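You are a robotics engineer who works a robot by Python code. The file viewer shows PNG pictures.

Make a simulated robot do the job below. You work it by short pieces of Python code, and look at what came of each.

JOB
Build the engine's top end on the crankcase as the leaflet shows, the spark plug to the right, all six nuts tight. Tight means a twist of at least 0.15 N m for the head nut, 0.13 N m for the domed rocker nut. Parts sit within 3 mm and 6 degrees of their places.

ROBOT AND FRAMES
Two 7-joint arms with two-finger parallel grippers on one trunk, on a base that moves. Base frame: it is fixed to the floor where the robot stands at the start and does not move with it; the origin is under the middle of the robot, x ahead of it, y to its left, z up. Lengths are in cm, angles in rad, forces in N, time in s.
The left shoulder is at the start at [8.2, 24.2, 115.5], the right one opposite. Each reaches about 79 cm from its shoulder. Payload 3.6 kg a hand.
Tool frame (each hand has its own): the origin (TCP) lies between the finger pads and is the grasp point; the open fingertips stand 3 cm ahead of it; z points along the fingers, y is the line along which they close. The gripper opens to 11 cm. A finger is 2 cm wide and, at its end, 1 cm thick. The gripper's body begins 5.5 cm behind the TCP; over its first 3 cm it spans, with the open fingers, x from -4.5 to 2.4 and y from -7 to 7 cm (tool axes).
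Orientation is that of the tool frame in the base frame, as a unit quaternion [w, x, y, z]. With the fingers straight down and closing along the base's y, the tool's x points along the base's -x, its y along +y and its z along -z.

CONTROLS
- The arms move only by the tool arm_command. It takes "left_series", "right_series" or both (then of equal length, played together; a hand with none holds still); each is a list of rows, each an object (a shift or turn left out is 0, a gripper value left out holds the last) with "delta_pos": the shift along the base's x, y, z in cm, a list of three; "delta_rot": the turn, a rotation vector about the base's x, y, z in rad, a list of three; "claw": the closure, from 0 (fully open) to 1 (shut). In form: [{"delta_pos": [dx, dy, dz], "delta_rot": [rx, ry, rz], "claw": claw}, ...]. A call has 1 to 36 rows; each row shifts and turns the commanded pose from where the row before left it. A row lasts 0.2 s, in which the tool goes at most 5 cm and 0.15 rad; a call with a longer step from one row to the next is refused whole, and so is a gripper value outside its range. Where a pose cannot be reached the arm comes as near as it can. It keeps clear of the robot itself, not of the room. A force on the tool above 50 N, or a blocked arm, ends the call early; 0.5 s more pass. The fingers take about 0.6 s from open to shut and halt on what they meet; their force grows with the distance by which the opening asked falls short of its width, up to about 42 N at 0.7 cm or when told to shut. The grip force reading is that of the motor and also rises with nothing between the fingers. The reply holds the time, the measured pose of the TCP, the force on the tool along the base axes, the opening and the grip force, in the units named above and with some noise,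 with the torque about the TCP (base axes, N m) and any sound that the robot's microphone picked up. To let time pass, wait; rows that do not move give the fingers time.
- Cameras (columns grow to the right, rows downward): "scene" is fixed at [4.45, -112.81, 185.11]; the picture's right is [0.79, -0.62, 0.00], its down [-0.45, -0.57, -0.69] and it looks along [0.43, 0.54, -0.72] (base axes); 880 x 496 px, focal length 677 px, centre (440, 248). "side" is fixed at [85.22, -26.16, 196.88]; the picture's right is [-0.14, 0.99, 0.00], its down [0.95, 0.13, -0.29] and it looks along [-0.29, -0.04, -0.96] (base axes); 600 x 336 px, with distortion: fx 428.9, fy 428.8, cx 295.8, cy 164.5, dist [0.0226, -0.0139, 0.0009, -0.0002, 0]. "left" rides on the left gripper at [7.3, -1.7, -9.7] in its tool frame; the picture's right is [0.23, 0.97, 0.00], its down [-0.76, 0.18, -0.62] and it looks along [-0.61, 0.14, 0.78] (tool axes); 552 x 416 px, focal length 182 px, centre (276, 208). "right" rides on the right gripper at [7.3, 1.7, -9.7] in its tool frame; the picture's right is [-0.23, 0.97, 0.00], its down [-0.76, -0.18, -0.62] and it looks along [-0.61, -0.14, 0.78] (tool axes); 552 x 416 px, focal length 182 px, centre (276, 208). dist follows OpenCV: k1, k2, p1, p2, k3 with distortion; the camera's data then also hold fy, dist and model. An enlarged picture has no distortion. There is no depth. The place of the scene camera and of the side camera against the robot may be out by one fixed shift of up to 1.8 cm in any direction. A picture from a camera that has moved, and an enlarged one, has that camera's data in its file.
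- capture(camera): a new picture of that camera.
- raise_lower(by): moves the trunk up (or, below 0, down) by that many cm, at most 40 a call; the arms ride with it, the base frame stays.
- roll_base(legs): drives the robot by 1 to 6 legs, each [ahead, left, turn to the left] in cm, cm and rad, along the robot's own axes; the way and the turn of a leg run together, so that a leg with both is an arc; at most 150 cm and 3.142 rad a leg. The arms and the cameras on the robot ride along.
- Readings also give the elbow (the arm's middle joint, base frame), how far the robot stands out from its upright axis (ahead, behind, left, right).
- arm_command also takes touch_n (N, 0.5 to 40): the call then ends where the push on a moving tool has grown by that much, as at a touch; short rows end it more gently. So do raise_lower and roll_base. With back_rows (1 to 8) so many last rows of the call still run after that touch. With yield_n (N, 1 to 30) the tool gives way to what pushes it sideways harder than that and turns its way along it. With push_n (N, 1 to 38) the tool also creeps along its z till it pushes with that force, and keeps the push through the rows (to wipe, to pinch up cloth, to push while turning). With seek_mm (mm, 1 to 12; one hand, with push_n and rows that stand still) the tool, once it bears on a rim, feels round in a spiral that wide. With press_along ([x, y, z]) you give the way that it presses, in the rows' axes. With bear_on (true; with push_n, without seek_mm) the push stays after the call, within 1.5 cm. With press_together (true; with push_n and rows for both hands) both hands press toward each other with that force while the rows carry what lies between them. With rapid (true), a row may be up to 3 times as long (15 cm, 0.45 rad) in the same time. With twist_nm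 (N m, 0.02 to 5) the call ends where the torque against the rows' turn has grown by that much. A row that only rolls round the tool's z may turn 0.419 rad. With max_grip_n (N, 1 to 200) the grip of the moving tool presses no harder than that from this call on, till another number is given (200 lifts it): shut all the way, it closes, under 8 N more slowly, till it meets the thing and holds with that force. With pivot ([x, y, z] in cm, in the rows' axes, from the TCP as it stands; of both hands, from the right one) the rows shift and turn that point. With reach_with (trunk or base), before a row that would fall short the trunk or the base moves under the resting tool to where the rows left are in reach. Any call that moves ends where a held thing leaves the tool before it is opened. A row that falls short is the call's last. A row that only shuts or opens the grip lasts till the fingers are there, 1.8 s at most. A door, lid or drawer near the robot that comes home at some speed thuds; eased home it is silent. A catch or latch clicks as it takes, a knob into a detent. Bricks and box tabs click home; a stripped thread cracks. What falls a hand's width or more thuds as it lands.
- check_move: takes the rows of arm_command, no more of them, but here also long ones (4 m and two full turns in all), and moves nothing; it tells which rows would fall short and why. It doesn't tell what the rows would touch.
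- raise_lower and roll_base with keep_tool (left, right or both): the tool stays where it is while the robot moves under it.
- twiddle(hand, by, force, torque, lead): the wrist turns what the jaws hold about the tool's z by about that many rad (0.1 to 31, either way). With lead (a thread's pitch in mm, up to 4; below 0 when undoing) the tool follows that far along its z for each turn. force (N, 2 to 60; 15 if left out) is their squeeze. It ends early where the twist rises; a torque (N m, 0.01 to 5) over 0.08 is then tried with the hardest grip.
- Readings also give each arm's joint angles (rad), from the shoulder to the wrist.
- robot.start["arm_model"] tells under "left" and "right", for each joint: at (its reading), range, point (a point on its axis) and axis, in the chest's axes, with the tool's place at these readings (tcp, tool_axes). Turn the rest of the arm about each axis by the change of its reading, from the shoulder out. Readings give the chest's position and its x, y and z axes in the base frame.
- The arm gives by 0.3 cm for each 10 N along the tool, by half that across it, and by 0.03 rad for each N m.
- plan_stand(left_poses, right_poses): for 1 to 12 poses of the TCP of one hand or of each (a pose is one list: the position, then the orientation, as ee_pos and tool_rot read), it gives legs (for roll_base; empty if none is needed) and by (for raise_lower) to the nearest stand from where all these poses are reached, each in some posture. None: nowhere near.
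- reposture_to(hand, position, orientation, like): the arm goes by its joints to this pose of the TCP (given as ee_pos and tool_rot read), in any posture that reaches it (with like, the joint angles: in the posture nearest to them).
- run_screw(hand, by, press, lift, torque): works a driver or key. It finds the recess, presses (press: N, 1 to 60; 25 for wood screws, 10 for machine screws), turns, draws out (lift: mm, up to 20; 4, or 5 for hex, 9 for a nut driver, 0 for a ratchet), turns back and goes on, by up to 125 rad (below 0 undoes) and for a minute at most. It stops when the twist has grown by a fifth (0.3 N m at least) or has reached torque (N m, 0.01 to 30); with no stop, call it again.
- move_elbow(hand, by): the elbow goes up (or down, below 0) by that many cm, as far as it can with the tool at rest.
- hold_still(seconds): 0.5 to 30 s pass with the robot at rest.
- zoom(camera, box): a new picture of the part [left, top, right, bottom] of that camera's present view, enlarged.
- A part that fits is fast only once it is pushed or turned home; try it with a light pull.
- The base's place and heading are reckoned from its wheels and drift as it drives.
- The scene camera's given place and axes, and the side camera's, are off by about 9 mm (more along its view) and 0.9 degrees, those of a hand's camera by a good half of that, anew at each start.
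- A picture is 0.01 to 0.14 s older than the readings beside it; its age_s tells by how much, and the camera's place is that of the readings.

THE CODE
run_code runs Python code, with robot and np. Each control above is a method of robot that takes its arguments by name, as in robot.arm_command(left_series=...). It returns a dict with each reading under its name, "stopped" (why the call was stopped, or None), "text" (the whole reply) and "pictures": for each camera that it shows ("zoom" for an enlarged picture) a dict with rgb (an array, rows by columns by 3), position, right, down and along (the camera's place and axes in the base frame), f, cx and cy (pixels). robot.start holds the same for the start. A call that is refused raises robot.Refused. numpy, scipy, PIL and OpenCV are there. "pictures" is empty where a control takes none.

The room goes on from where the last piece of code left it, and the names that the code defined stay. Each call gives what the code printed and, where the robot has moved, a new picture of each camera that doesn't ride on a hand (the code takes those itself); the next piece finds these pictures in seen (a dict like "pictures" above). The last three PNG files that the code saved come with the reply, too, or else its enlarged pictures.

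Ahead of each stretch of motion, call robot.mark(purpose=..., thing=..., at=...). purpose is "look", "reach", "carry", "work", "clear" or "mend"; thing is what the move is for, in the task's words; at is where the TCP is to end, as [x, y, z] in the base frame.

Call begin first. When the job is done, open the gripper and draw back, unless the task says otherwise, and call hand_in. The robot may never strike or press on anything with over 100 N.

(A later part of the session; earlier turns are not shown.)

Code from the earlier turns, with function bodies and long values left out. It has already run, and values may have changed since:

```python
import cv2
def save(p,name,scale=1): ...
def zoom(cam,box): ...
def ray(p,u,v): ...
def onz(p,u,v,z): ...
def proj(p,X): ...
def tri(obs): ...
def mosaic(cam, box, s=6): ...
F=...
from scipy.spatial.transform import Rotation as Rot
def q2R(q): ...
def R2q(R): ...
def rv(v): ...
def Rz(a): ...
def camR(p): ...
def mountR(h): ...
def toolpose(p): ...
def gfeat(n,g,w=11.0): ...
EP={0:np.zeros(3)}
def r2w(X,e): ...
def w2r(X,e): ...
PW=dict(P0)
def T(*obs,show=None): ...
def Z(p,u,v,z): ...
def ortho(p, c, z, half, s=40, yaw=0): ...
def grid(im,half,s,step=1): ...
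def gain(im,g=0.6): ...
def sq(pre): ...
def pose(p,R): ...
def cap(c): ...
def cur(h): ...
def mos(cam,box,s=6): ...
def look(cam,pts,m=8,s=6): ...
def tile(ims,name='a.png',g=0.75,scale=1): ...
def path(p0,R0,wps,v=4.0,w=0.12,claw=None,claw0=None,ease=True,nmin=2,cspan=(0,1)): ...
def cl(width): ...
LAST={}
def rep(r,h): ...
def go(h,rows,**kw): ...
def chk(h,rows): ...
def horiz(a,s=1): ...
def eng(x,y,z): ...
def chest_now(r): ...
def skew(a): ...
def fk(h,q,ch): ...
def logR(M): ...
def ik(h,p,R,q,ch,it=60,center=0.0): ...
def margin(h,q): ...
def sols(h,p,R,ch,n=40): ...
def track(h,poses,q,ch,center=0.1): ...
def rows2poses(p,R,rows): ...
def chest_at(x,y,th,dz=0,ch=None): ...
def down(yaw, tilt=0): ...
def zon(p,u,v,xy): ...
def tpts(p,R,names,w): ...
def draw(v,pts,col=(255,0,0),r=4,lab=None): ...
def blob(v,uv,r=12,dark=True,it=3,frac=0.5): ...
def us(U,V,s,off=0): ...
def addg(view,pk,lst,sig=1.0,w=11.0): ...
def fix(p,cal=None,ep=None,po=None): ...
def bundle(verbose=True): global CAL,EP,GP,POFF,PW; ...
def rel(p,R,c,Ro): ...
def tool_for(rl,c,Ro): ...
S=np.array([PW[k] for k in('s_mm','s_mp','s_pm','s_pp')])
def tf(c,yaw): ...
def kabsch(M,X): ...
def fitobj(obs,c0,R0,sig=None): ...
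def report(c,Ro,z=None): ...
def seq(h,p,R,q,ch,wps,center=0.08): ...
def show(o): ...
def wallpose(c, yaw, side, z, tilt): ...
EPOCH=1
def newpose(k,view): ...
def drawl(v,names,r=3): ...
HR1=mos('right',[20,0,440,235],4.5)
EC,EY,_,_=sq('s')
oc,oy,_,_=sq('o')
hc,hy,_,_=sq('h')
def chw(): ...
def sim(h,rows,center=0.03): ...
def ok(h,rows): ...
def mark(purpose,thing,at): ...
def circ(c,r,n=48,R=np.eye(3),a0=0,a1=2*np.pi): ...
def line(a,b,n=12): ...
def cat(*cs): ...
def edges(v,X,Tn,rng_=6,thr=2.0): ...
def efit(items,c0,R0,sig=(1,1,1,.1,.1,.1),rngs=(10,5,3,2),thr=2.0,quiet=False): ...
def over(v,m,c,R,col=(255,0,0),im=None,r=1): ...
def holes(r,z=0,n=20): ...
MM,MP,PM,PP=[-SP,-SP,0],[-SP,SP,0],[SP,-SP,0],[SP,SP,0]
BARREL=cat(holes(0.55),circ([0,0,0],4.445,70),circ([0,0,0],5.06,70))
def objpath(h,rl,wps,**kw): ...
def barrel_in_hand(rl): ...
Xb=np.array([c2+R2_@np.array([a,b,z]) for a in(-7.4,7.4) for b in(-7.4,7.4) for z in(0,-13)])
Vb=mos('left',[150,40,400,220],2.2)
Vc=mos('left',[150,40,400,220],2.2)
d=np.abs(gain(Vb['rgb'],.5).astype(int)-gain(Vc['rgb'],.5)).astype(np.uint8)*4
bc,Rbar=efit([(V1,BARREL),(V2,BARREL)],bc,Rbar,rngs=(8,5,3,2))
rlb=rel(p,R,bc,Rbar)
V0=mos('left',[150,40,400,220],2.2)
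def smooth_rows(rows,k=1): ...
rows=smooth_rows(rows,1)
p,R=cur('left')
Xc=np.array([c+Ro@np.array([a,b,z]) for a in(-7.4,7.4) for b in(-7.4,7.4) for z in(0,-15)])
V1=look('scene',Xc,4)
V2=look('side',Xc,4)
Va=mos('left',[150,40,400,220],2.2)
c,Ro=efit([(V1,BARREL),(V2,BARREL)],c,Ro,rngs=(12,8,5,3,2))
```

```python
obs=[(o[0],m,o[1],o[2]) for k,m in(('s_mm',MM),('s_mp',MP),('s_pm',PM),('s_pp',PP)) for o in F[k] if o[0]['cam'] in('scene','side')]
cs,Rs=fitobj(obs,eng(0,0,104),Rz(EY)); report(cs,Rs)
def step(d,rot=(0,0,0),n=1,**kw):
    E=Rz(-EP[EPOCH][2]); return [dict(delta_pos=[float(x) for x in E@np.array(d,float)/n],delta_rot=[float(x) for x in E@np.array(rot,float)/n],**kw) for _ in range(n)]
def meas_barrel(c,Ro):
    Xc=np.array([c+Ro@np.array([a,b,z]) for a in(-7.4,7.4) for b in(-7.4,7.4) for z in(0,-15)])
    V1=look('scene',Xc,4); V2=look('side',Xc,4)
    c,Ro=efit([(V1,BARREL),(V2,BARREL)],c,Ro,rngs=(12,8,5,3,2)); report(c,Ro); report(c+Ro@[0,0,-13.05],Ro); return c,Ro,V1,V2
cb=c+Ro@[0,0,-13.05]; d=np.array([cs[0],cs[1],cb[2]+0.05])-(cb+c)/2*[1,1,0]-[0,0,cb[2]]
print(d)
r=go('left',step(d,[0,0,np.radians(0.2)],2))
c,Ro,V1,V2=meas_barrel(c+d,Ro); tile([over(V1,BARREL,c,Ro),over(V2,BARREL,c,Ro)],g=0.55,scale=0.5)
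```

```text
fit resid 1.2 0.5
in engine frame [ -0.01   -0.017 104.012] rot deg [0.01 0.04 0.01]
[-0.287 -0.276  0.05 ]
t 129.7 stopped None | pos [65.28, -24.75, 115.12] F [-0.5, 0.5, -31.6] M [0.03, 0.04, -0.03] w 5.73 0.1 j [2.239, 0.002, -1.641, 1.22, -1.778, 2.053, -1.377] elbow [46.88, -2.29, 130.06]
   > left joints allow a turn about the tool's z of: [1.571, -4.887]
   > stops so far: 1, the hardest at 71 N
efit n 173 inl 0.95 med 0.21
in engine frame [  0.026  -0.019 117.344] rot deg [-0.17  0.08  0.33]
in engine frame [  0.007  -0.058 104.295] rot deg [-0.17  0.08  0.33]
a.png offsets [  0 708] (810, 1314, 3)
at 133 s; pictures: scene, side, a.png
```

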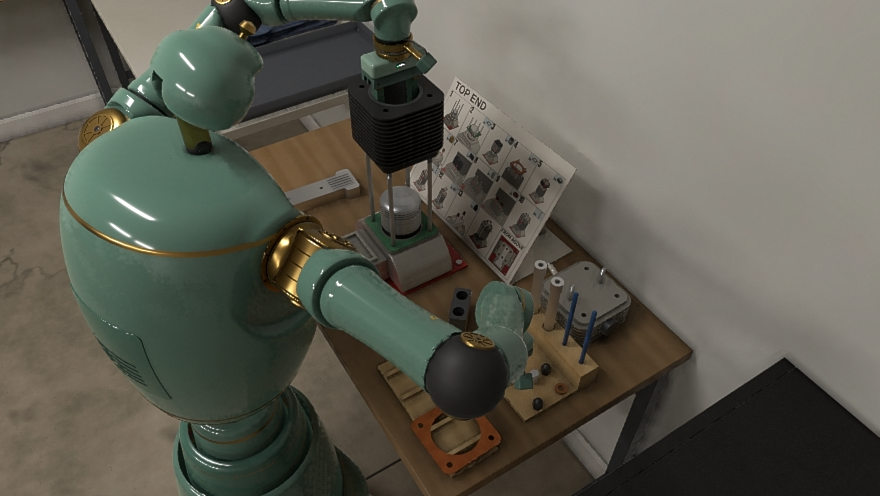

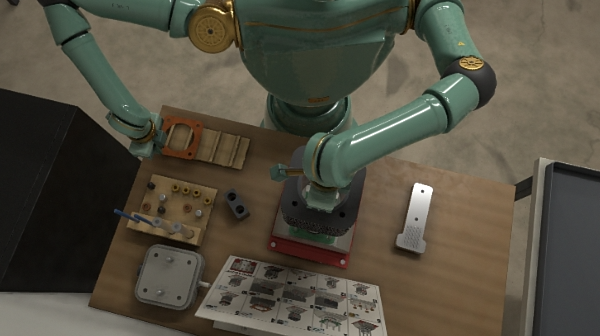

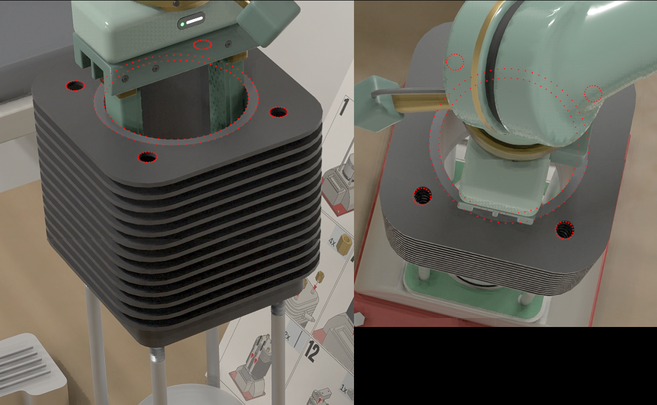

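```python
p0,R=cur('left')
rows=step([-0.01,0.03,-0.2],[0,0,np.radians(-0.12)])+step([0,0,-1.2],n=4)+step([0,0,-21.5],n=22)
r=go('left',rows,touch_n=16)
p,R=cur('left'); c,Ro,V1,V2=meas_barrel(c+(p-p0),Ro); tile([over(V1,BARREL,c,Ro),over(V2,BARREL,c,Ro)],g=0.55,scale=0.7)
```

```text
t 145.6 stopped stopped in row 27 (left hand): the force on the tool changed by as much as was asked; the commanded pose now lies on the row's line, as far along as the tool got | pos [65.32, -24.76, 94.35] F [0.1, 2.2, 0.4] M [0.1, -0.05, 0.02] w 5.73 0.0 j [1.838, 0.038, -1.752, 1.417, -1.963, 1.688, -1.068] elbow [49.96, -0.36, 117.75]
   > left joints allow a turn about the tool's z of: [1.92, -4.363]
   > stops so far: 1, the hardest at 71 N
   > stopped in row 27 (left hand): the force on the tool changed by as much as was asked; the commanded pose now lies on the row's line, as far along as the tool got
efit n 181 inl 0.94 med 0.23
in engine frame [-0.019 -0.016 96.612] rot deg [0.14 0.18 0.07]
in engine frame [-0.061  0.015 83.562] rot deg [0.14 0.18 0.07]
a.png offsets [  0 636] (744, 1128, 3)
at 148 s; pictures: scene, side, a.png
```

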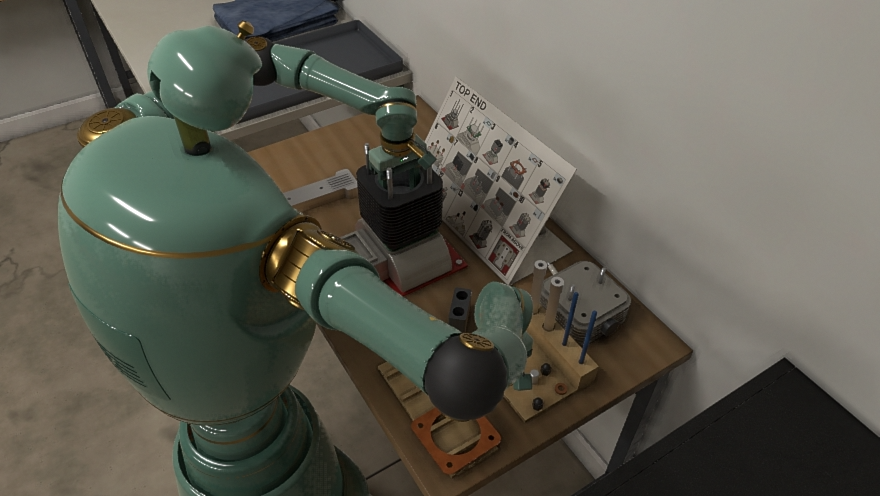

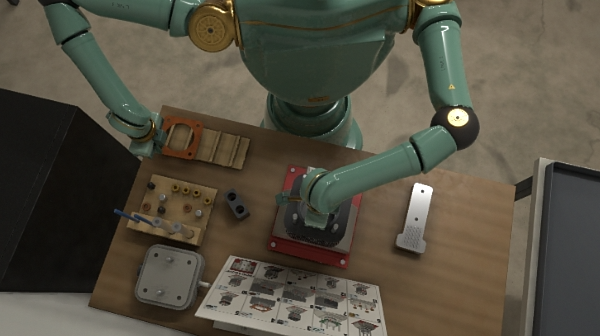

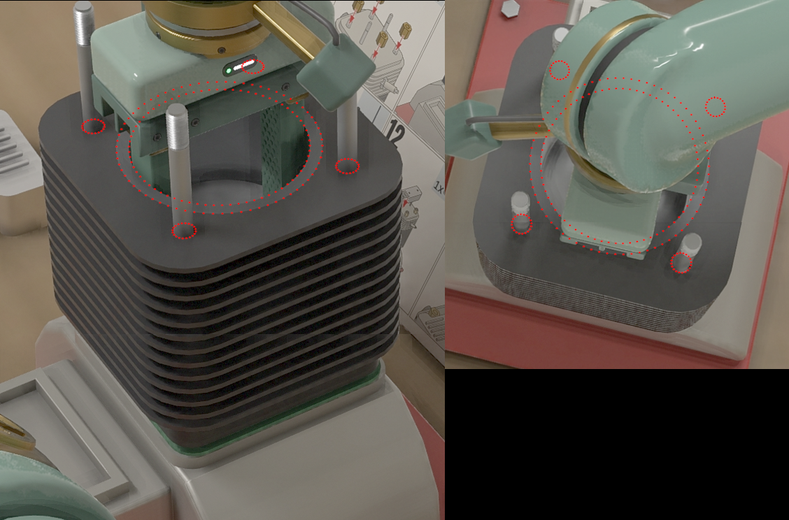

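```python
r=go('left',[{'claw':cl(6.1)},{'claw':cl(4.5)}])
c,Ro,V1,V2=meas_barrel(c,Ro)
p,R=cur('left'); ch=chw(); qL=LAST['left_joint angles']
def aim(campos,target,roll,off=np.radians(16)):
    d=np.array(target,float)-campos; d/=np.linalg.norm(d); up=np.array([0,0,1.]); x=up-d*(up@d); x/=np.linalg.norm(x); x=rv(d*roll)@x
    z=d*np.cos(off)+x*np.sin(off); x=x*np.cos(off)-d*np.sin(off); R=np.stack([x,np.cross(z,x),z],1)
    return np.array(campos)-R@np.array([7.3,-1.7,-9.66]),R
rp=(PW['r_m']+PW['r_p'])/2
for roll in(0,45,90,135,180,-45,-90,-135):
    pa,Ra=aim(np.array([54,11,118.]),eng(-7,0,100),np.radians(roll))
    o=seq('left',p,R,qL,ch,[(p+[0,0,15],R),(pa,Ra),(rp+[4,0,15],down(np.pi-0.157)),(rp+[4,0,0],down(np.pi-0.157))])
    print(roll,pa.round(0),'turn',np.degrees(Rot.from_matrix(Ra@R.T).magnitude()).round(0),np.degrees(Rot.from_matrix(Ra@down(np.pi-0.157).T).magnitude()).round(0),' '.join('%.0f/%.2f'%(x[1],x[2]) for x in o),o[1][0].round(2),o[1][3].round(0))
tile([V1],g=0.55)
```

```text
t 150.9 stopped None | pos [65.04, -24.7, 94.39] F [-0.1, 1.6, 1.5] M [0.02, 0.09, 0.0] w 4.7 0.8 j [1.838, 0.047, -1.751, 1.438, -1.965, 1.677, -1.052] elbow [50.12, -0.19, 117.75]
   > left joints allow a turn about the tool's z of: [1.92, -4.363]
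   > stops so far: 1, the hardest at 71 N
efit n 180 inl 0.94 med 0.19
in engine frame [-0.097 -0.009 96.336] rot deg [ 0.13 -0.12 -0.12]
in engine frame [-0.07   0.021 83.286] rot deg [ 0.13 -0.12 -0.12]
0 [ 53.   3. 109.] turn 79.0 104.0 0/0.44 0/0.58 0/0.54 0/0.67 [ 1.29  1.29 -1.11  1.78 -0.77  1.5  -1.9 ] [ 22.  24. 112.]
45 [ 57.   3. 109.] turn 83.0 138.0 0/0.44 0/0.26 0/0.40 0/0.66 [ 1.42  1.05 -1.14  1.49 -1.05  1.89 -2.75] [ 30.  23. 111.]
90 [ 59.   2. 111.] turn 104.0 175.0 0/0.44 14/0.08 10/0.11 0/0.60 [ 1.38  0.84 -0.78  1.65 -1.52  1.97 -2.9 ] [ 35.  20. 109.]
135 [ 60.   1. 115.] turn 135.0 148.0 0/0.44 27/0.02 108/0.00 117/0.00 [ 1.71  0.9  -1.14  2.   -1.54  1.58 -2.99] [ 35.  21. 116.]
180 [ 57.  -1. 117.] turn 169.0 113.0 0/0.44 37/0.09 75/0.00 42/0.00 [ 2.07  0.95 -1.49  2.42 -1.67  1.13 -2.91] [ 32.  21. 122.]
-45 [ 51.   1. 111.] turn 95.0 77.0 0/0.44 0/0.46 0/0.47 0/0.66 [ 1.34  1.49 -1.11  2.05 -0.69  1.16 -0.92] [ 17.  25. 114.]
-90 [ 51.  -0. 114.] turn 123.0 68.0 0/0.44 0/0.36 0/0.40 0/0.68 [ 1.59  1.47 -1.15  2.15 -0.96  1.13  0.26] [ 17.  25. 116.]
-135 [ 54.  -1. 117.] turn 156.0 83.0 0/0.44 0/0.48 0/0.54 0/0.71 [ 1.87  1.26 -1.27  2.01 -1.2   1.41  1.15] [ 24.  24. 118.]
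a.png offsets [0] (738, 636, 3)
at 151 s; pictures: scene, side, a.png
```

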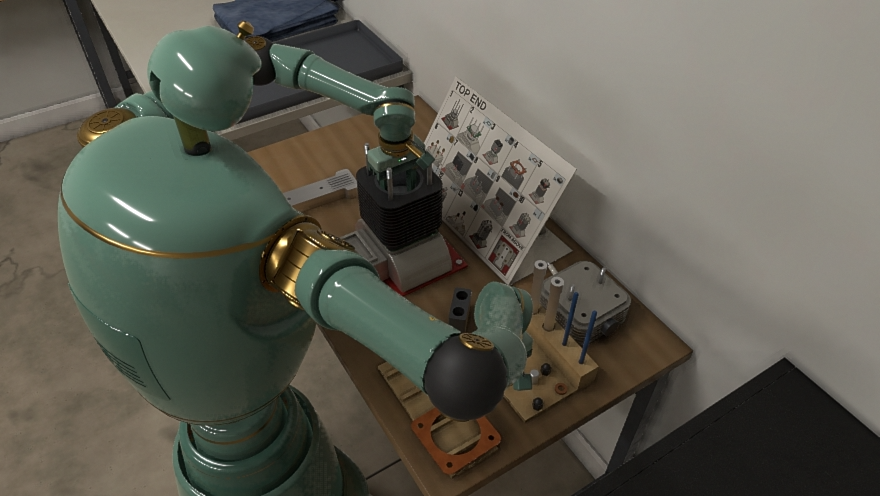

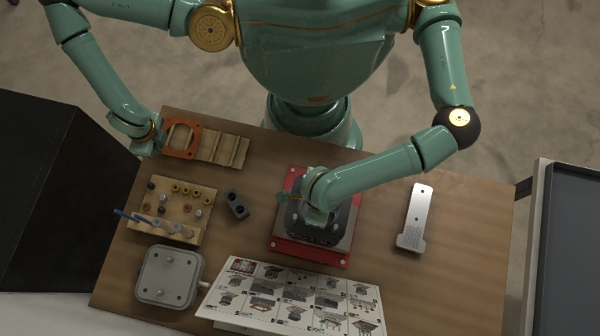

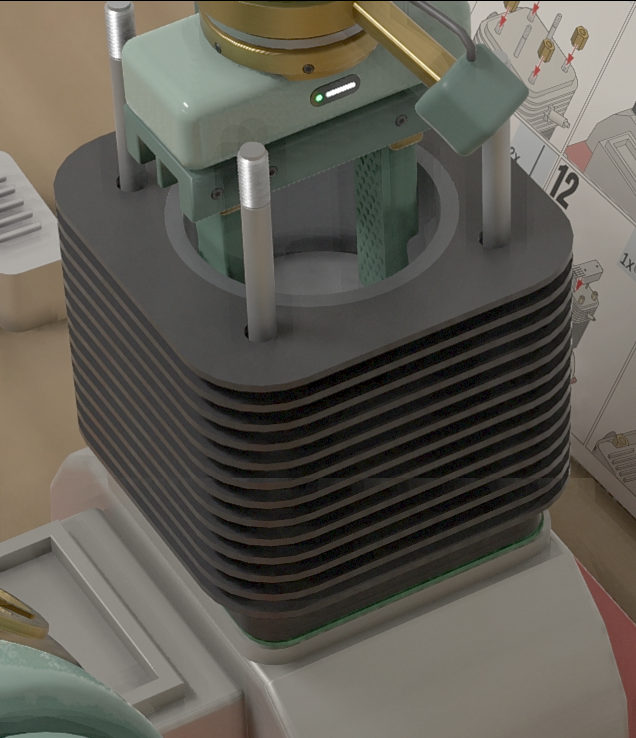

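```python
pa,Ra=aim(np.array([53,11,117.]),eng(-7,0,101),0)
rows=path(p,R,[(p+[0,0,10],R),(p+[0,0.5,15],R),(p+[-4,12,17],rv(logR(Ra@R.T)*0.4)@R),(pa,Ra)],v=3.6,claw=0.0,claw0=cl(4.5),cspan=(0.55,1))
if ok('left',rows):
    mark('clear','cylinder barrel',pa); go('left',rows)
HL2=mos('left',[150,0,420,215],4.5); save(gain(drawl(HL2,['s_mm','s_mp','s_pm','s_pp','pk_mm','pk_mp','pk_pp','pk_pm','bolt_mp','bolt_mm','tube1','tube2','hs_m','hs_p']),0.7),'a.png')
save(grid(gain(ortho(HR1,oc,oc[2],8,40,oy)),8,40),'b.png')
```

```text
t 155.2 stopped None | pos [52.9, 2.52, 108.17] F [0.7, -0.6, -0.3] M [-0.01, 0.03, 0.02] w 11.0 0.0 j [1.141, 1.307, -0.995, 1.817, -0.726, 1.447, -1.908] elbow [21.31, 24.52, 110.7]
   > left joints allow a turn about the tool's z of: [1.222, -5.061]
   > stops so far: 1, the hardest at 71 N
at 155 s; pictures: scene, side, a.png, b.png
```

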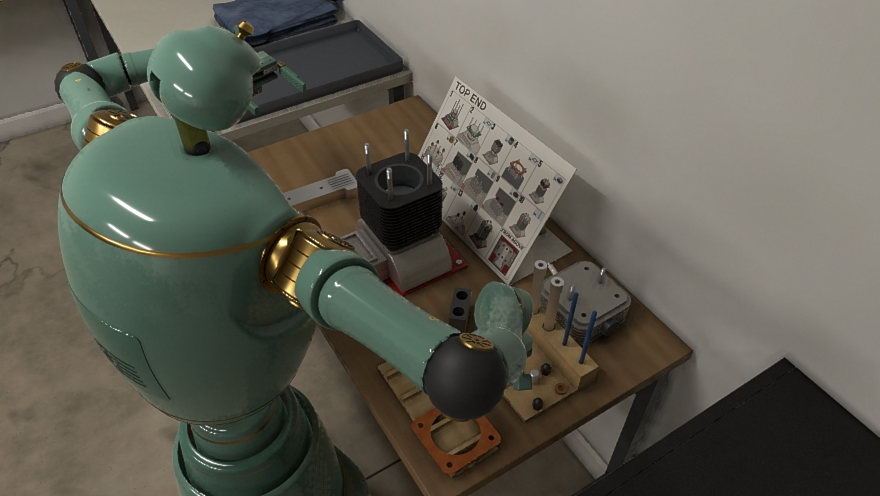

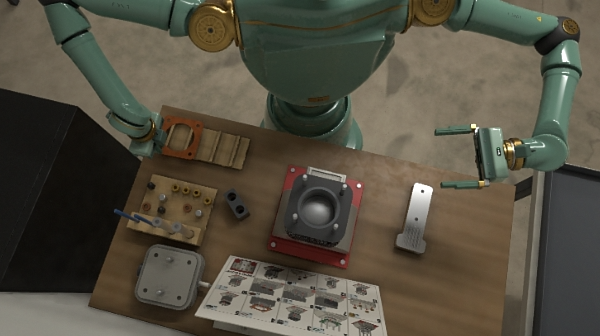

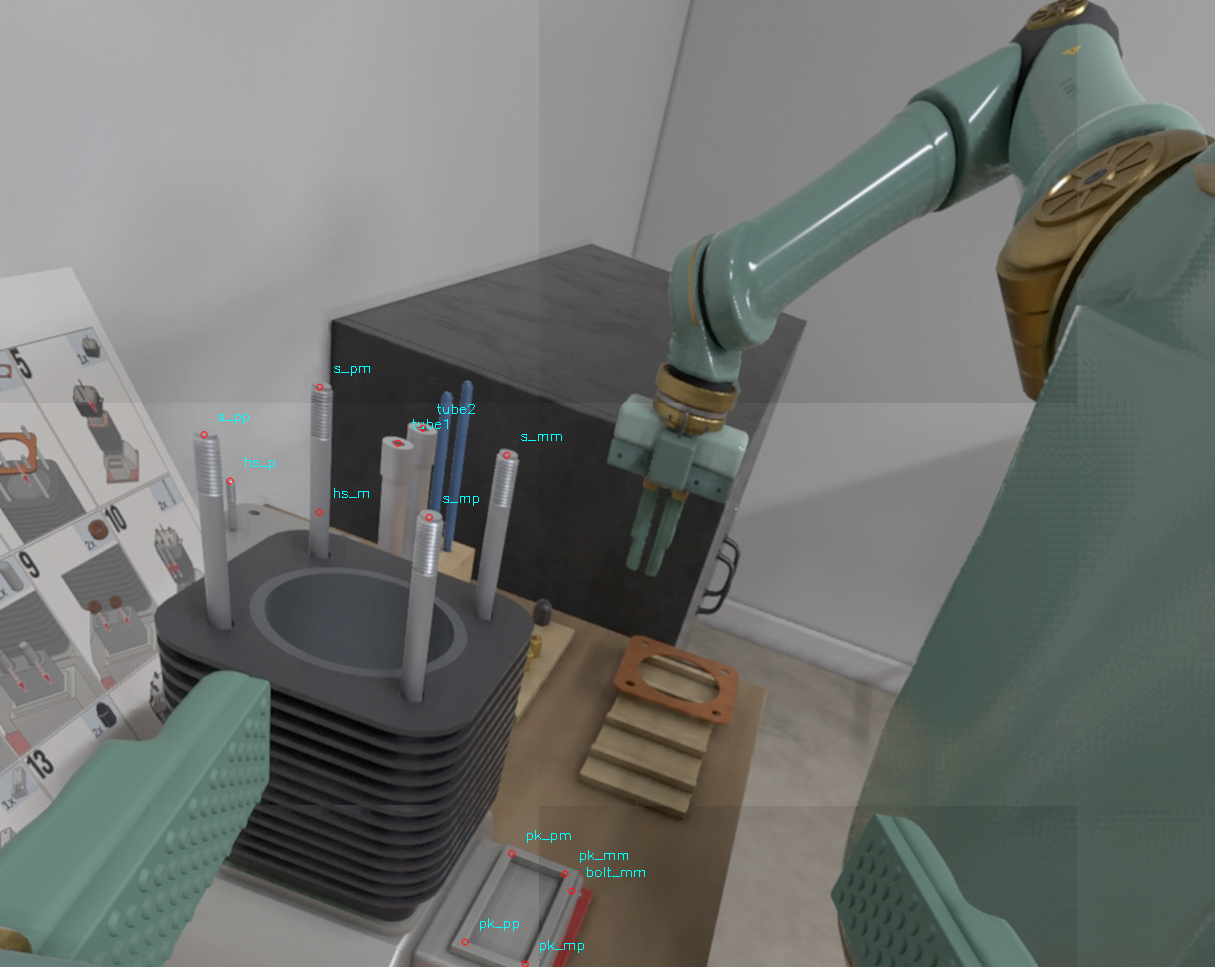

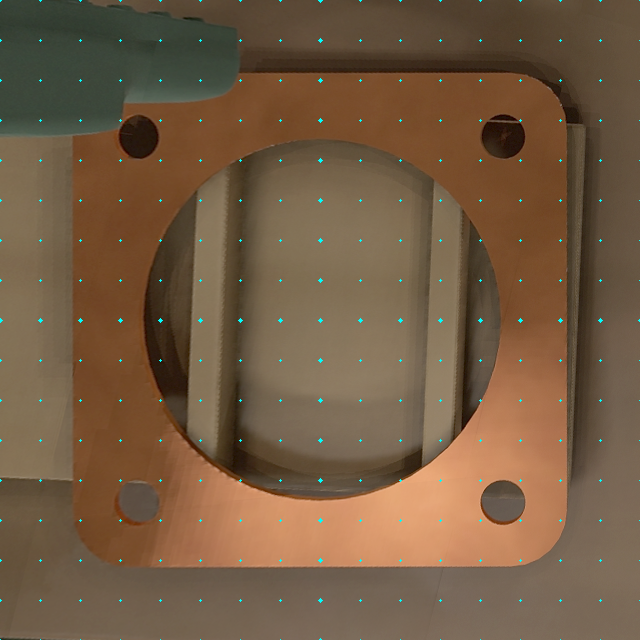

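```python
def rsq(hw,rc,z=0,n=14):
    a=hw-rc-0.1; return cat(line([hw,-a,z],[hw,a,z],n),line([-hw,-a,z],[-hw,a,z],n),line([-a,hw,z],[a,hw,z],n),line([-a,-hw,z],[a,-hw,z],n))
OG=cat(holes(0.55),circ([0,0,0],4.5,70),rsq(6.18,1.6))
Ro_=down(oy+np.pi/2); po=oc+Rz(oy)@np.array([5.28,0,0])+[0,0,2.45]
p,R=cur('right')
rows=path(p,R,[(po+[0,0,2.2],Ro_)],v=2.5,claw=cl(3.4))
mark('reach','orange head gasket',po); r=go('right',rows)
p,R=cur('right'); V3=look('right',oc+holes(0.55)[0]@Rz(oy).T,22,3.5)
c,Ro=efit([(V3,OG)],oc,Rz(oy),sig=[1,1,0.3,.005,.005,.02],rngs=(16,10,5,3,2)); print(c-oc,np.degrees(logR(Ro)),np.degrees(oy),'tool',p-po)
tile([over(V3,OG,c,Ro)],g=0.7,scale=0.8)
```

```text
t 156.4 stopped None | pos [50.66, -68.7, 80.84] F [1.0, -0.4, 0.2] M [-0.01, 0.02, -0.05] w 3.39 0.0 j [0.824, 1.831, -1.471, 2.328, 1.381, -1.0, -0.304] elbow [35.68, -84.02, 119.77]
   > right joints allow a turn about the tool's z of: [3.316, -2.618]
   > stops so far: 1, the hardest at 71 N
efit n 131 inl 0.95 med 0.26
[ 0.059 -0.093  0.021] [ 0.119 -0.045 -3.791] -3.7761089753790715 tool [ 0.148 -0.018  2.317]
a.png offsets [0] (689, 703, 3)
at 156 s; pictures: scene, side, a.png
```

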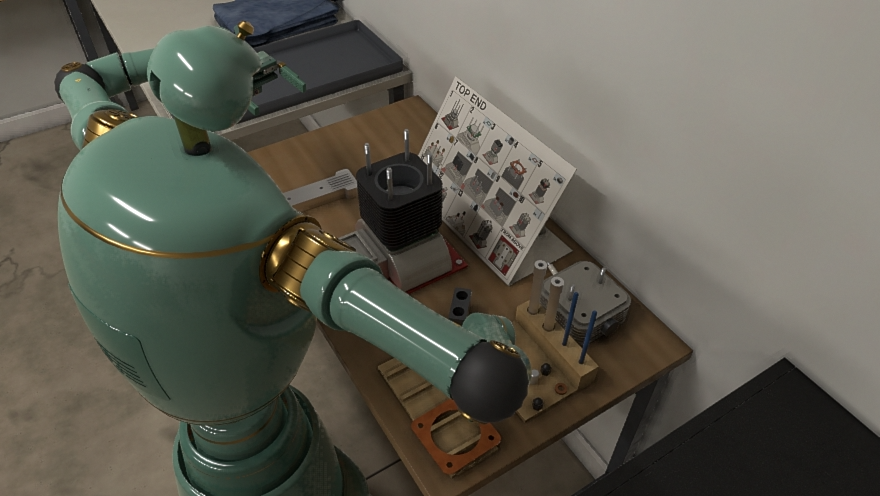

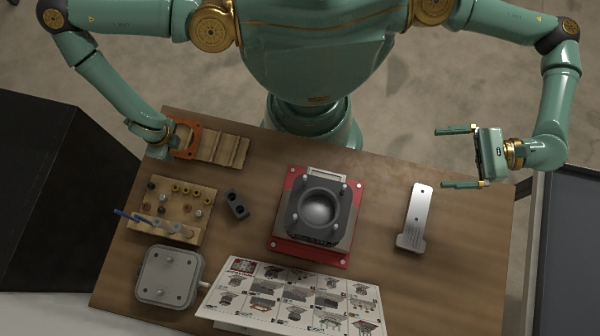

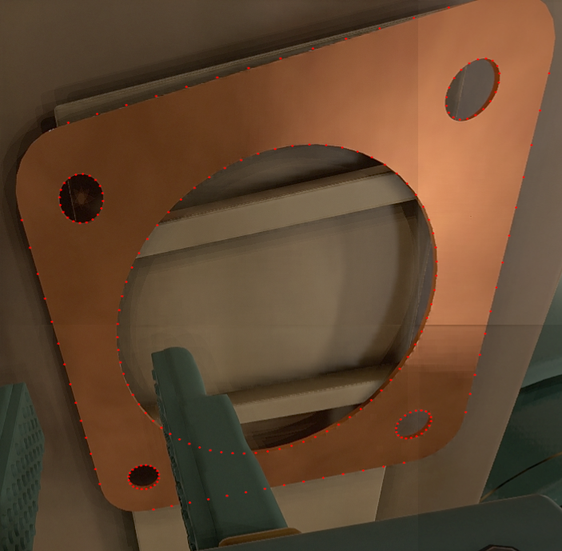

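```python
po=c+Rz(oy)@np.array([5.28,0,0])+[0,0,2.42]
r=go('right',path(p,R,[(po,Ro_)],v=1.2)+[{'claw':1.0}],max_grip_n=32)
mark('carry','orange head gasket',eng(0,-5.28,99.4))
r=go('right',step([0,0,0.4])+step([0.3,0.3,2.6],n=2))
p,R=cur('right'); c0=p+R@(Ro_.T@(c-po)); V3=look('right',c0+holes(0.55)[0]@Rz(oy).T,22,3.5)
c,Ro=efit([(V3,OG)],c0,R@Ro_.T@Rz(oy),rngs=(16,10,5,3,2)); rlo=rel(p,R,c,Ro); print(rlo[0],np.degrees(logR(Ro)))
tile([over(V3,OG,c,Ro)],g=0.7,scale=0.7)
```

```text
t 158.4 stopped None | pos [50.6, -68.76, 78.52] F [-1.1, 0.9, -0.1] M [0.0, -0.02, 0.0] w 1.69 29.3 j [0.798, 1.773, -1.508, 2.281, 1.29, -0.958, -0.276] elbow [36.77, -83.95, 118.32]
   > right joints allow a turn about the tool's z of: [3.316, -2.618]
   > stops so far: 1, the hardest at 71 N
t 159.5 stopped None | pos [50.75, -68.35, 81.51] F [-1.0, 0.8, -0.7] M [0.03, -0.06, 0.04] w 1.69 28.8 j [0.812, 1.843, -1.442, 2.347, 1.389, -1.016, -0.297] elbow [36.07, -84.08, 120.01]
   > right joints allow a turn about the tool's z of: [3.316, -2.618]
   > stops so far: 1, the hardest at 71 N
efit n 93 inl 0.85 med 0.34
[-0.018  5.296  2.485] [ 0.108  0.107 -3.237]
a.png offsets [0] (742, 808, 3)
at 159 s; pictures: scene, side, a.png
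```

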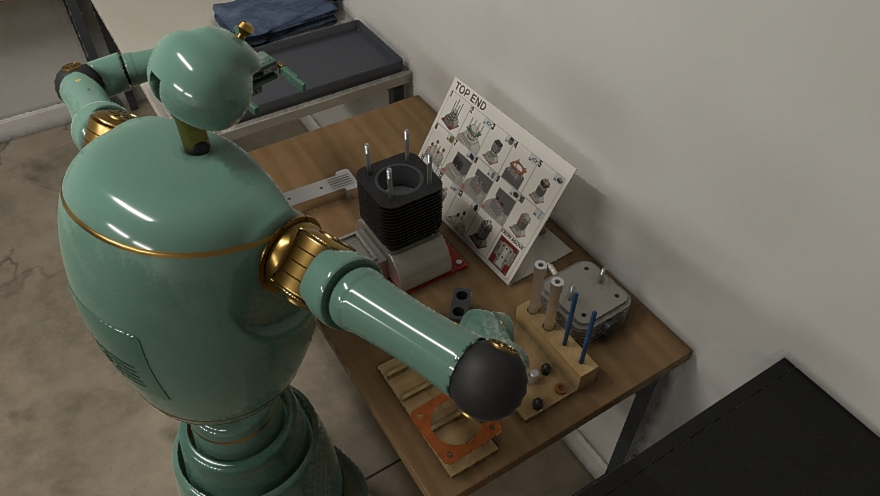

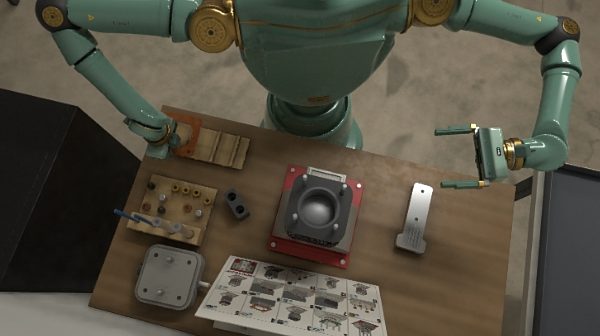

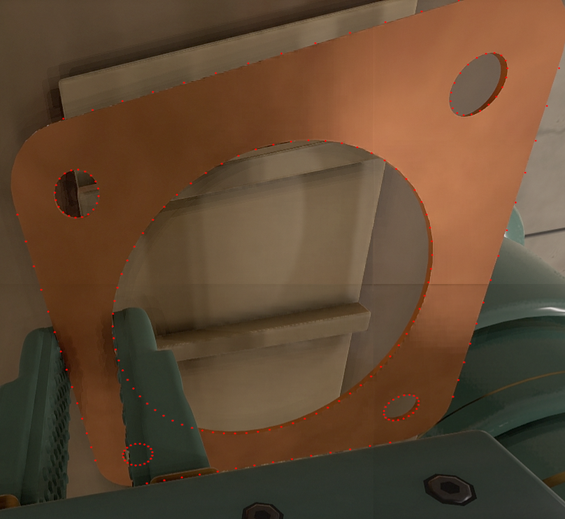

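```python
pT,RT=tool_for(rlo,eng(0,0,105.1),Rz(EY-np.pi/2))
rows=path(p,R,[([57,-63,90],down(1.25)),([61.5,-52,105],down(0.7)),([63,-41,109.5],down(0.25)),(pT+[0,-1.5,1.4],RT),(pT,RT)],v=3.6,w=0.13)
sim('right',rows)
if ok('right',rows):
    r=go('right',rows)
    p,R=cur('right'); c=p+R@rlo[0]; Ro=R@rlo[1]; Hs=c+holes(0.55)[0]@Ro.T
    V1=look('scene',Hs,10); V2=look('side',Hs,10); V3=look('right',np.vstack([Hs,S]),14,3.5); V4=look('left',np.vstack([Hs,S]),12,6)
    tile([over(V1,OG,c,Ro),over(V2,OG,c,Ro),over(V4,OG,c,Ro)],g=0.7); tile([over(V3,OG,c,Ro)],'b.png',g=0.7)
```

```text
model: err 0.00 margin 0.12 [ 2.03  0.49 -1.57  1.78  2.53 -2.04  2.35]
t 163.6 stopped None | pos [64.71, -29.78, 107.51] F [1.2, -0.8, -1.2] M [-0.05, 0.0, -0.02] w 1.69 29.0 j [1.948, 0.49, -1.466, 1.778, 2.541, -2.149, 2.426] elbow [61.42, -58.4, 121.5]
   > right joints allow a turn about the tool's z of: [1.396, -5.934]
   > stops so far: 1, the hardest at 71 N
a.png offsets [  0 534 990] (450, 1584, 3)
b.png offsets [0] (689, 745, 3)
at 164 s; pictures: scene, side, a.png, b.png
```

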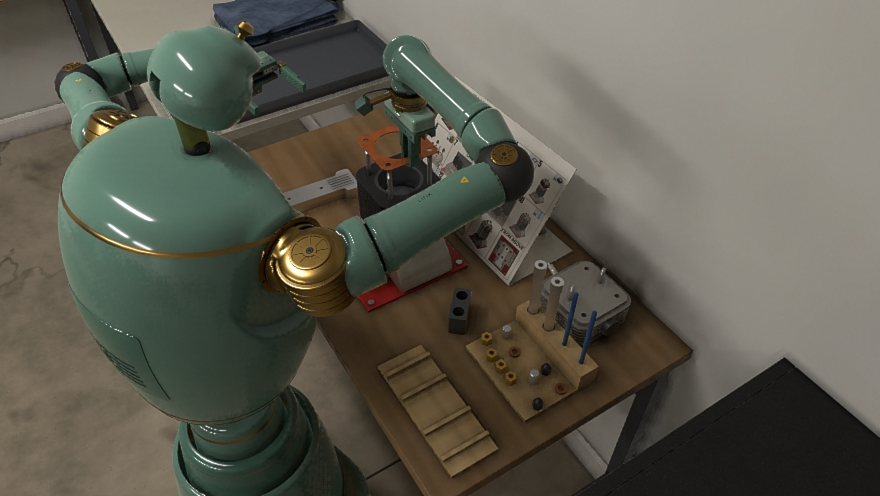

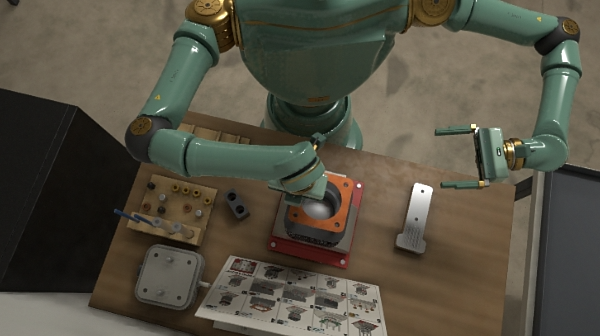

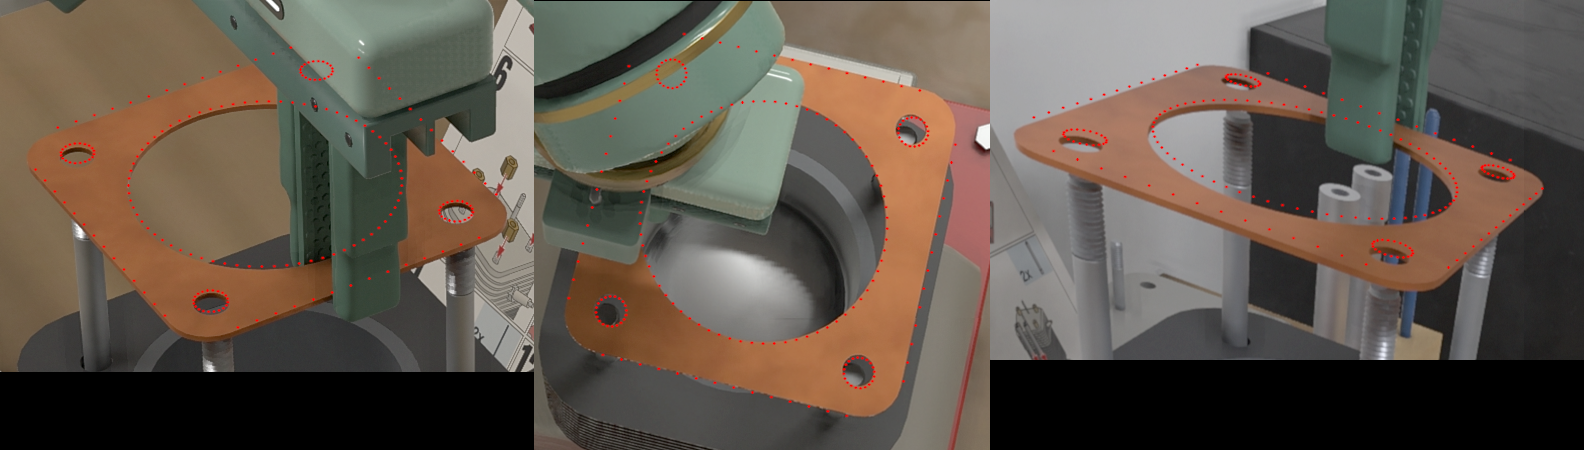

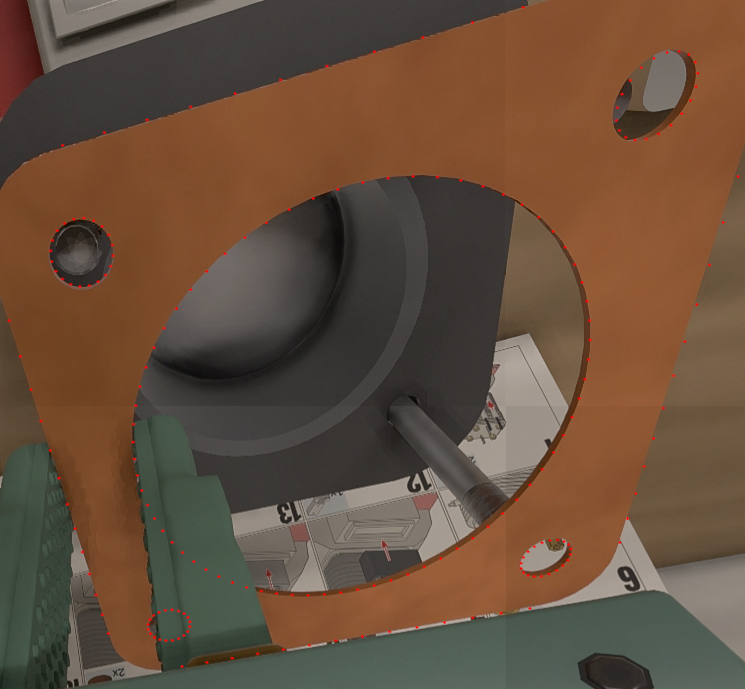

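```python
c,Ro=efit([(V1,OG),(V2,OG)],c,Ro,rngs=(6,4,2,2)); report(c,Ro@Rz(np.pi/2))
a=logR(Rz(-EY)@Ro@Rz(np.pi/2)); d=np.array([cs[0],cs[1],104.55])-c; rot=np.array([0,0,-a[2]*0.8]); d=d-np.cross(rot,c-p)
r=go('right',step(d,rot,2))
c=np.array([cs[0],cs[1],104.55]); Hs=c+holes(0.55)[0]@Ro.T; V1=look('scene',Hs,10); V2=look('side',Hs,10)
c,Ro=efit([(V1,OG),(V2,OG)],c,Ro,rngs=(6,4,2,2)); report(c,Ro@Rz(np.pi/2)); tile([over(V1,OG,c,Ro),over(V2,OG,c,Ro)],g=0.7)
```

```text
efit n 210 inl 0.99 med 0.16
in engine frame [ -0.115   0.111 105.003] rot deg [-0.25  0.29  0.  ]
t 164.5 stopped None | pos [64.79, -30.02, 107.03] F [0.4, -0.1, -1.7] M [-0.04, -0.03, -0.01] w 1.69 28.4 j [1.936, 0.497, -1.466, 1.78, 2.527, -2.143, 2.417] elbow [61.55, -58.29, 121.3]
   > right joints allow a turn about the tool's z of: [1.396, -5.934]
   > stops so far: 1, the hardest at 71 N
efit n 238 inl 0.99 med 0.17
in engine frame [  0.139  -0.051 104.51 ] rot deg [-0.26  0.43  0.07]
a.png offsets [  0 528] (450, 978, 3)
at 164 s; pictures: scene, side, a.png
```

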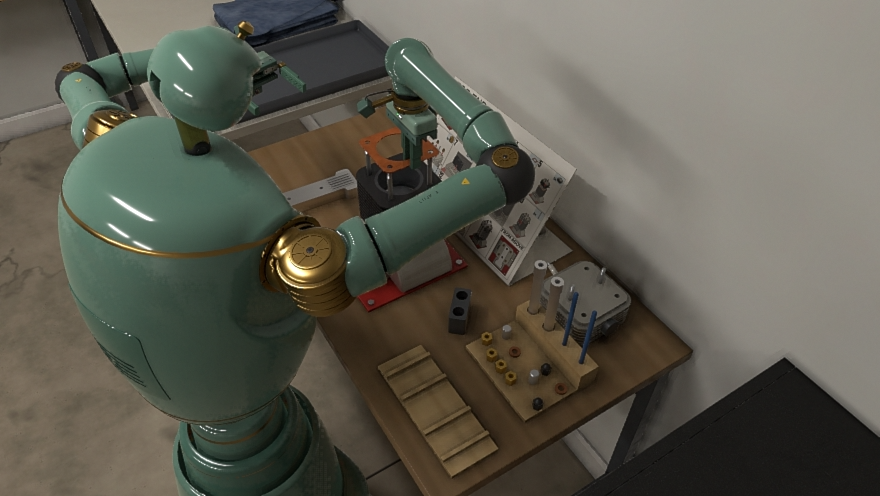

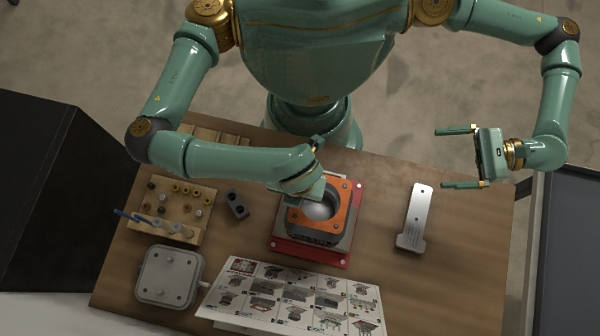

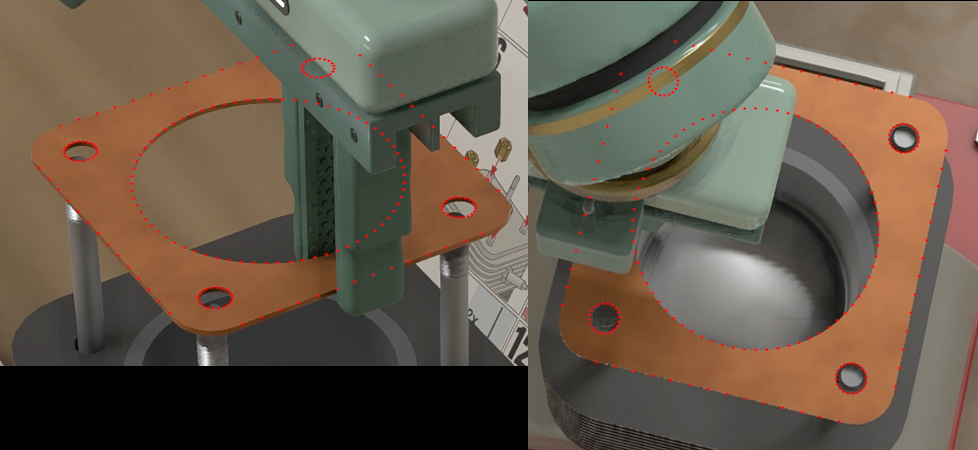

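```python
d=np.array([cs[0],cs[1],104.36])-c
r=go('right',step(d)+step([0,0,-0.9],n=3)+step([0,0,-6.0],n=6)+step([0,0,-0.7],n=2),touch_n=4)
p,R=cur('right'); c=p+R@rlo[0]; Ro=R@rlo[1]; Hs=c+holes(0.55)[0]@Ro.T; V2=look('side',Hs,10); V3=look('right',Hs,14,2.5); V4=look('left',Hs,12,6)
report(c,Ro@Rz(np.pi/2)); tile([over(V2,OG,c,Ro),over(V3,OG,c,Ro),V4],g=0.7)
```

```text
t 168.3 stopped None | pos [64.75, -30.06, 99.28] F [-0.8, 0.1, 2.8] M [-0.04, 0.01, -0.05] w 1.69 28.9 j [1.737, 0.515, -1.468, 1.841, 2.29, -2.054, 2.386] elbow [61.88, -58.67, 115.59]
   > right joints allow a turn about the tool's z of: [1.396, -5.934]
   > stops so far: 1, the hardest at 71 N
in engine frame [ 0.012 -0.091 96.933] rot deg [ 0.17  0.24 -0.29]
a.png offsets [  0 432 964] (492, 1486, 3)
at 168 s; pictures: scene, side, a.png
```

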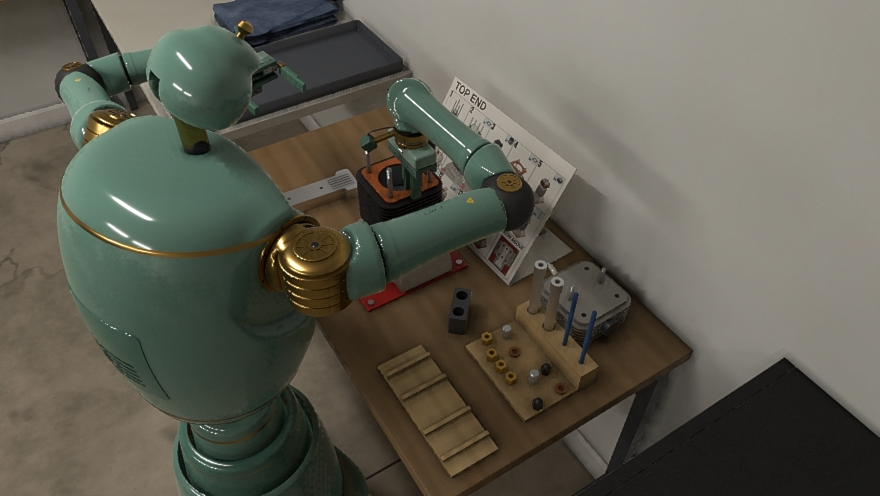

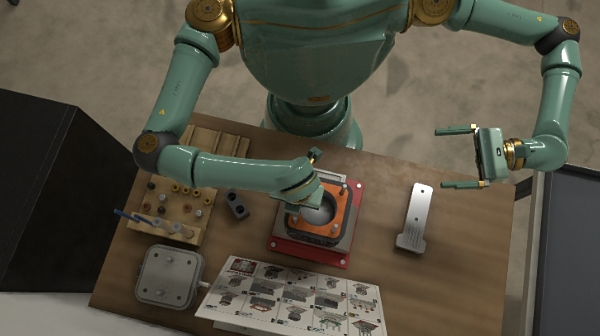

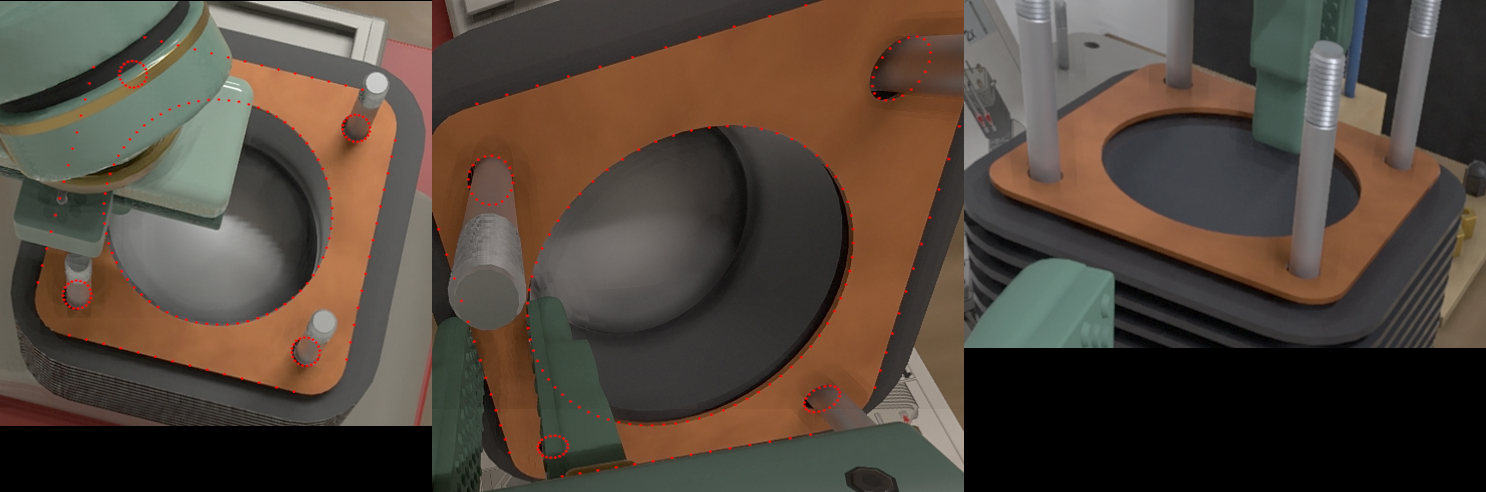

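```python
hs=(PW['hs_m']+PW['hs_p'])/2; Rh=down(hy-np.pi/2); ph=np.array([hc[0],hc[1],hc[2]+3.5])
mark('clear','orange head gasket',p+[0,0,10])
r=go('right',[{'claw':cl(2.6),'delta_pos':[0,0,0.1]},{'delta_pos':[0,0,0.6]}]+path(p+[0,0,0.7],R,[(p+[0,0,9.7],R)],v=3.5,ease=False),max_grip_n=200)
p,R=cur('right')
rows=path(p,R,[([70,-42,110],down(-0.6)),([83,-59,102],down(-1.5)),(ph+[0,0,11],Rh),(ph+[0,0,6.5],Rh)],v=4,w=0.14,claw=0,claw0=cl(2.6),cspan=(0,0.5))
sim('right',rows)
if ok('right',rows):
    mark('reach','cylinder head',ph); r=go('right',rows)
    HEAD=cat(holes(0.55),rsq(6.6,1.9)); p,R=cur('right')
    V3=look('right',hc+holes(0.55)[0]@Rz(hy).T,30,3); Hs=eng(0,0,96.54)+holes(0.55)[0]@Rz(EY).T; V1=look('scene',Hs,10); V2=look('side',Hs,10)
    c_,Ro=efit([(V1,OG),(V2,OG)],eng(0,0,96.54),Rz(EY),rngs=(5,3,2)); report(c_,Ro)
    c,Ro=efit([(V3,HEAD)],hc,Rz(hy),sig=[1,1,0.3,.005,.005,.02],rngs=(12,8,5,3,2)); print(c-hc,np.degrees(logR(Ro)),np.degrees(hy),'tool',p-ph)
    tile([over(V3,HEAD,c,Ro),V1],g=0.7)
```

```text
t 170.4 stopped None | pos [64.6, -29.93, 108.76] F [0.5, 0.5, 0.9] M [-0.03, 0.01, -0.02] w 2.6 0.1 j [1.995, 0.492, -1.478, 1.765, 2.583, -2.152, 2.419] elbow [61.38, -58.19, 122.34]
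   > right joints allow a turn about the tool's z of: [1.396, -5.934]
   > stops so far: 1, the hardest at 71 N
model: err 0.00 margin 0.25 [ 1.75  0.89 -1.79  1.05  2.18 -1.65  2.54]
t 174.1 stopped None | pos [85.05, -61.84, 90.25] F [-0.3, 0.3, 0.2] M [0.01, 0.02, -0.04] w 11.01 0.1 j [1.655, 0.902, -1.639, 1.047, 2.11, -1.709, 2.562] elbow [57.55, -70.05, 113.19]
   > right joints allow a turn about the tool's z of: [0.524, -5.585]
   > stops so far: 1, the hardest at 71 N
efit n 289 inl 1.00 med 0.17
in engine frame [ 0.026 -0.106 96.554] rot deg [ 0.15 -0.06 -0.09]
efit n 105 inl 0.96 med 0.22
[ 0.1   -0.171 -0.075] [-0.03  -0.015 -4.439] -4.402815573270837 tool [-0.199 -0.158  6.497]
a.png offsets [  0 519] (528, 1029, 3)
at 174 s; pictures: scene, side, a.png
```

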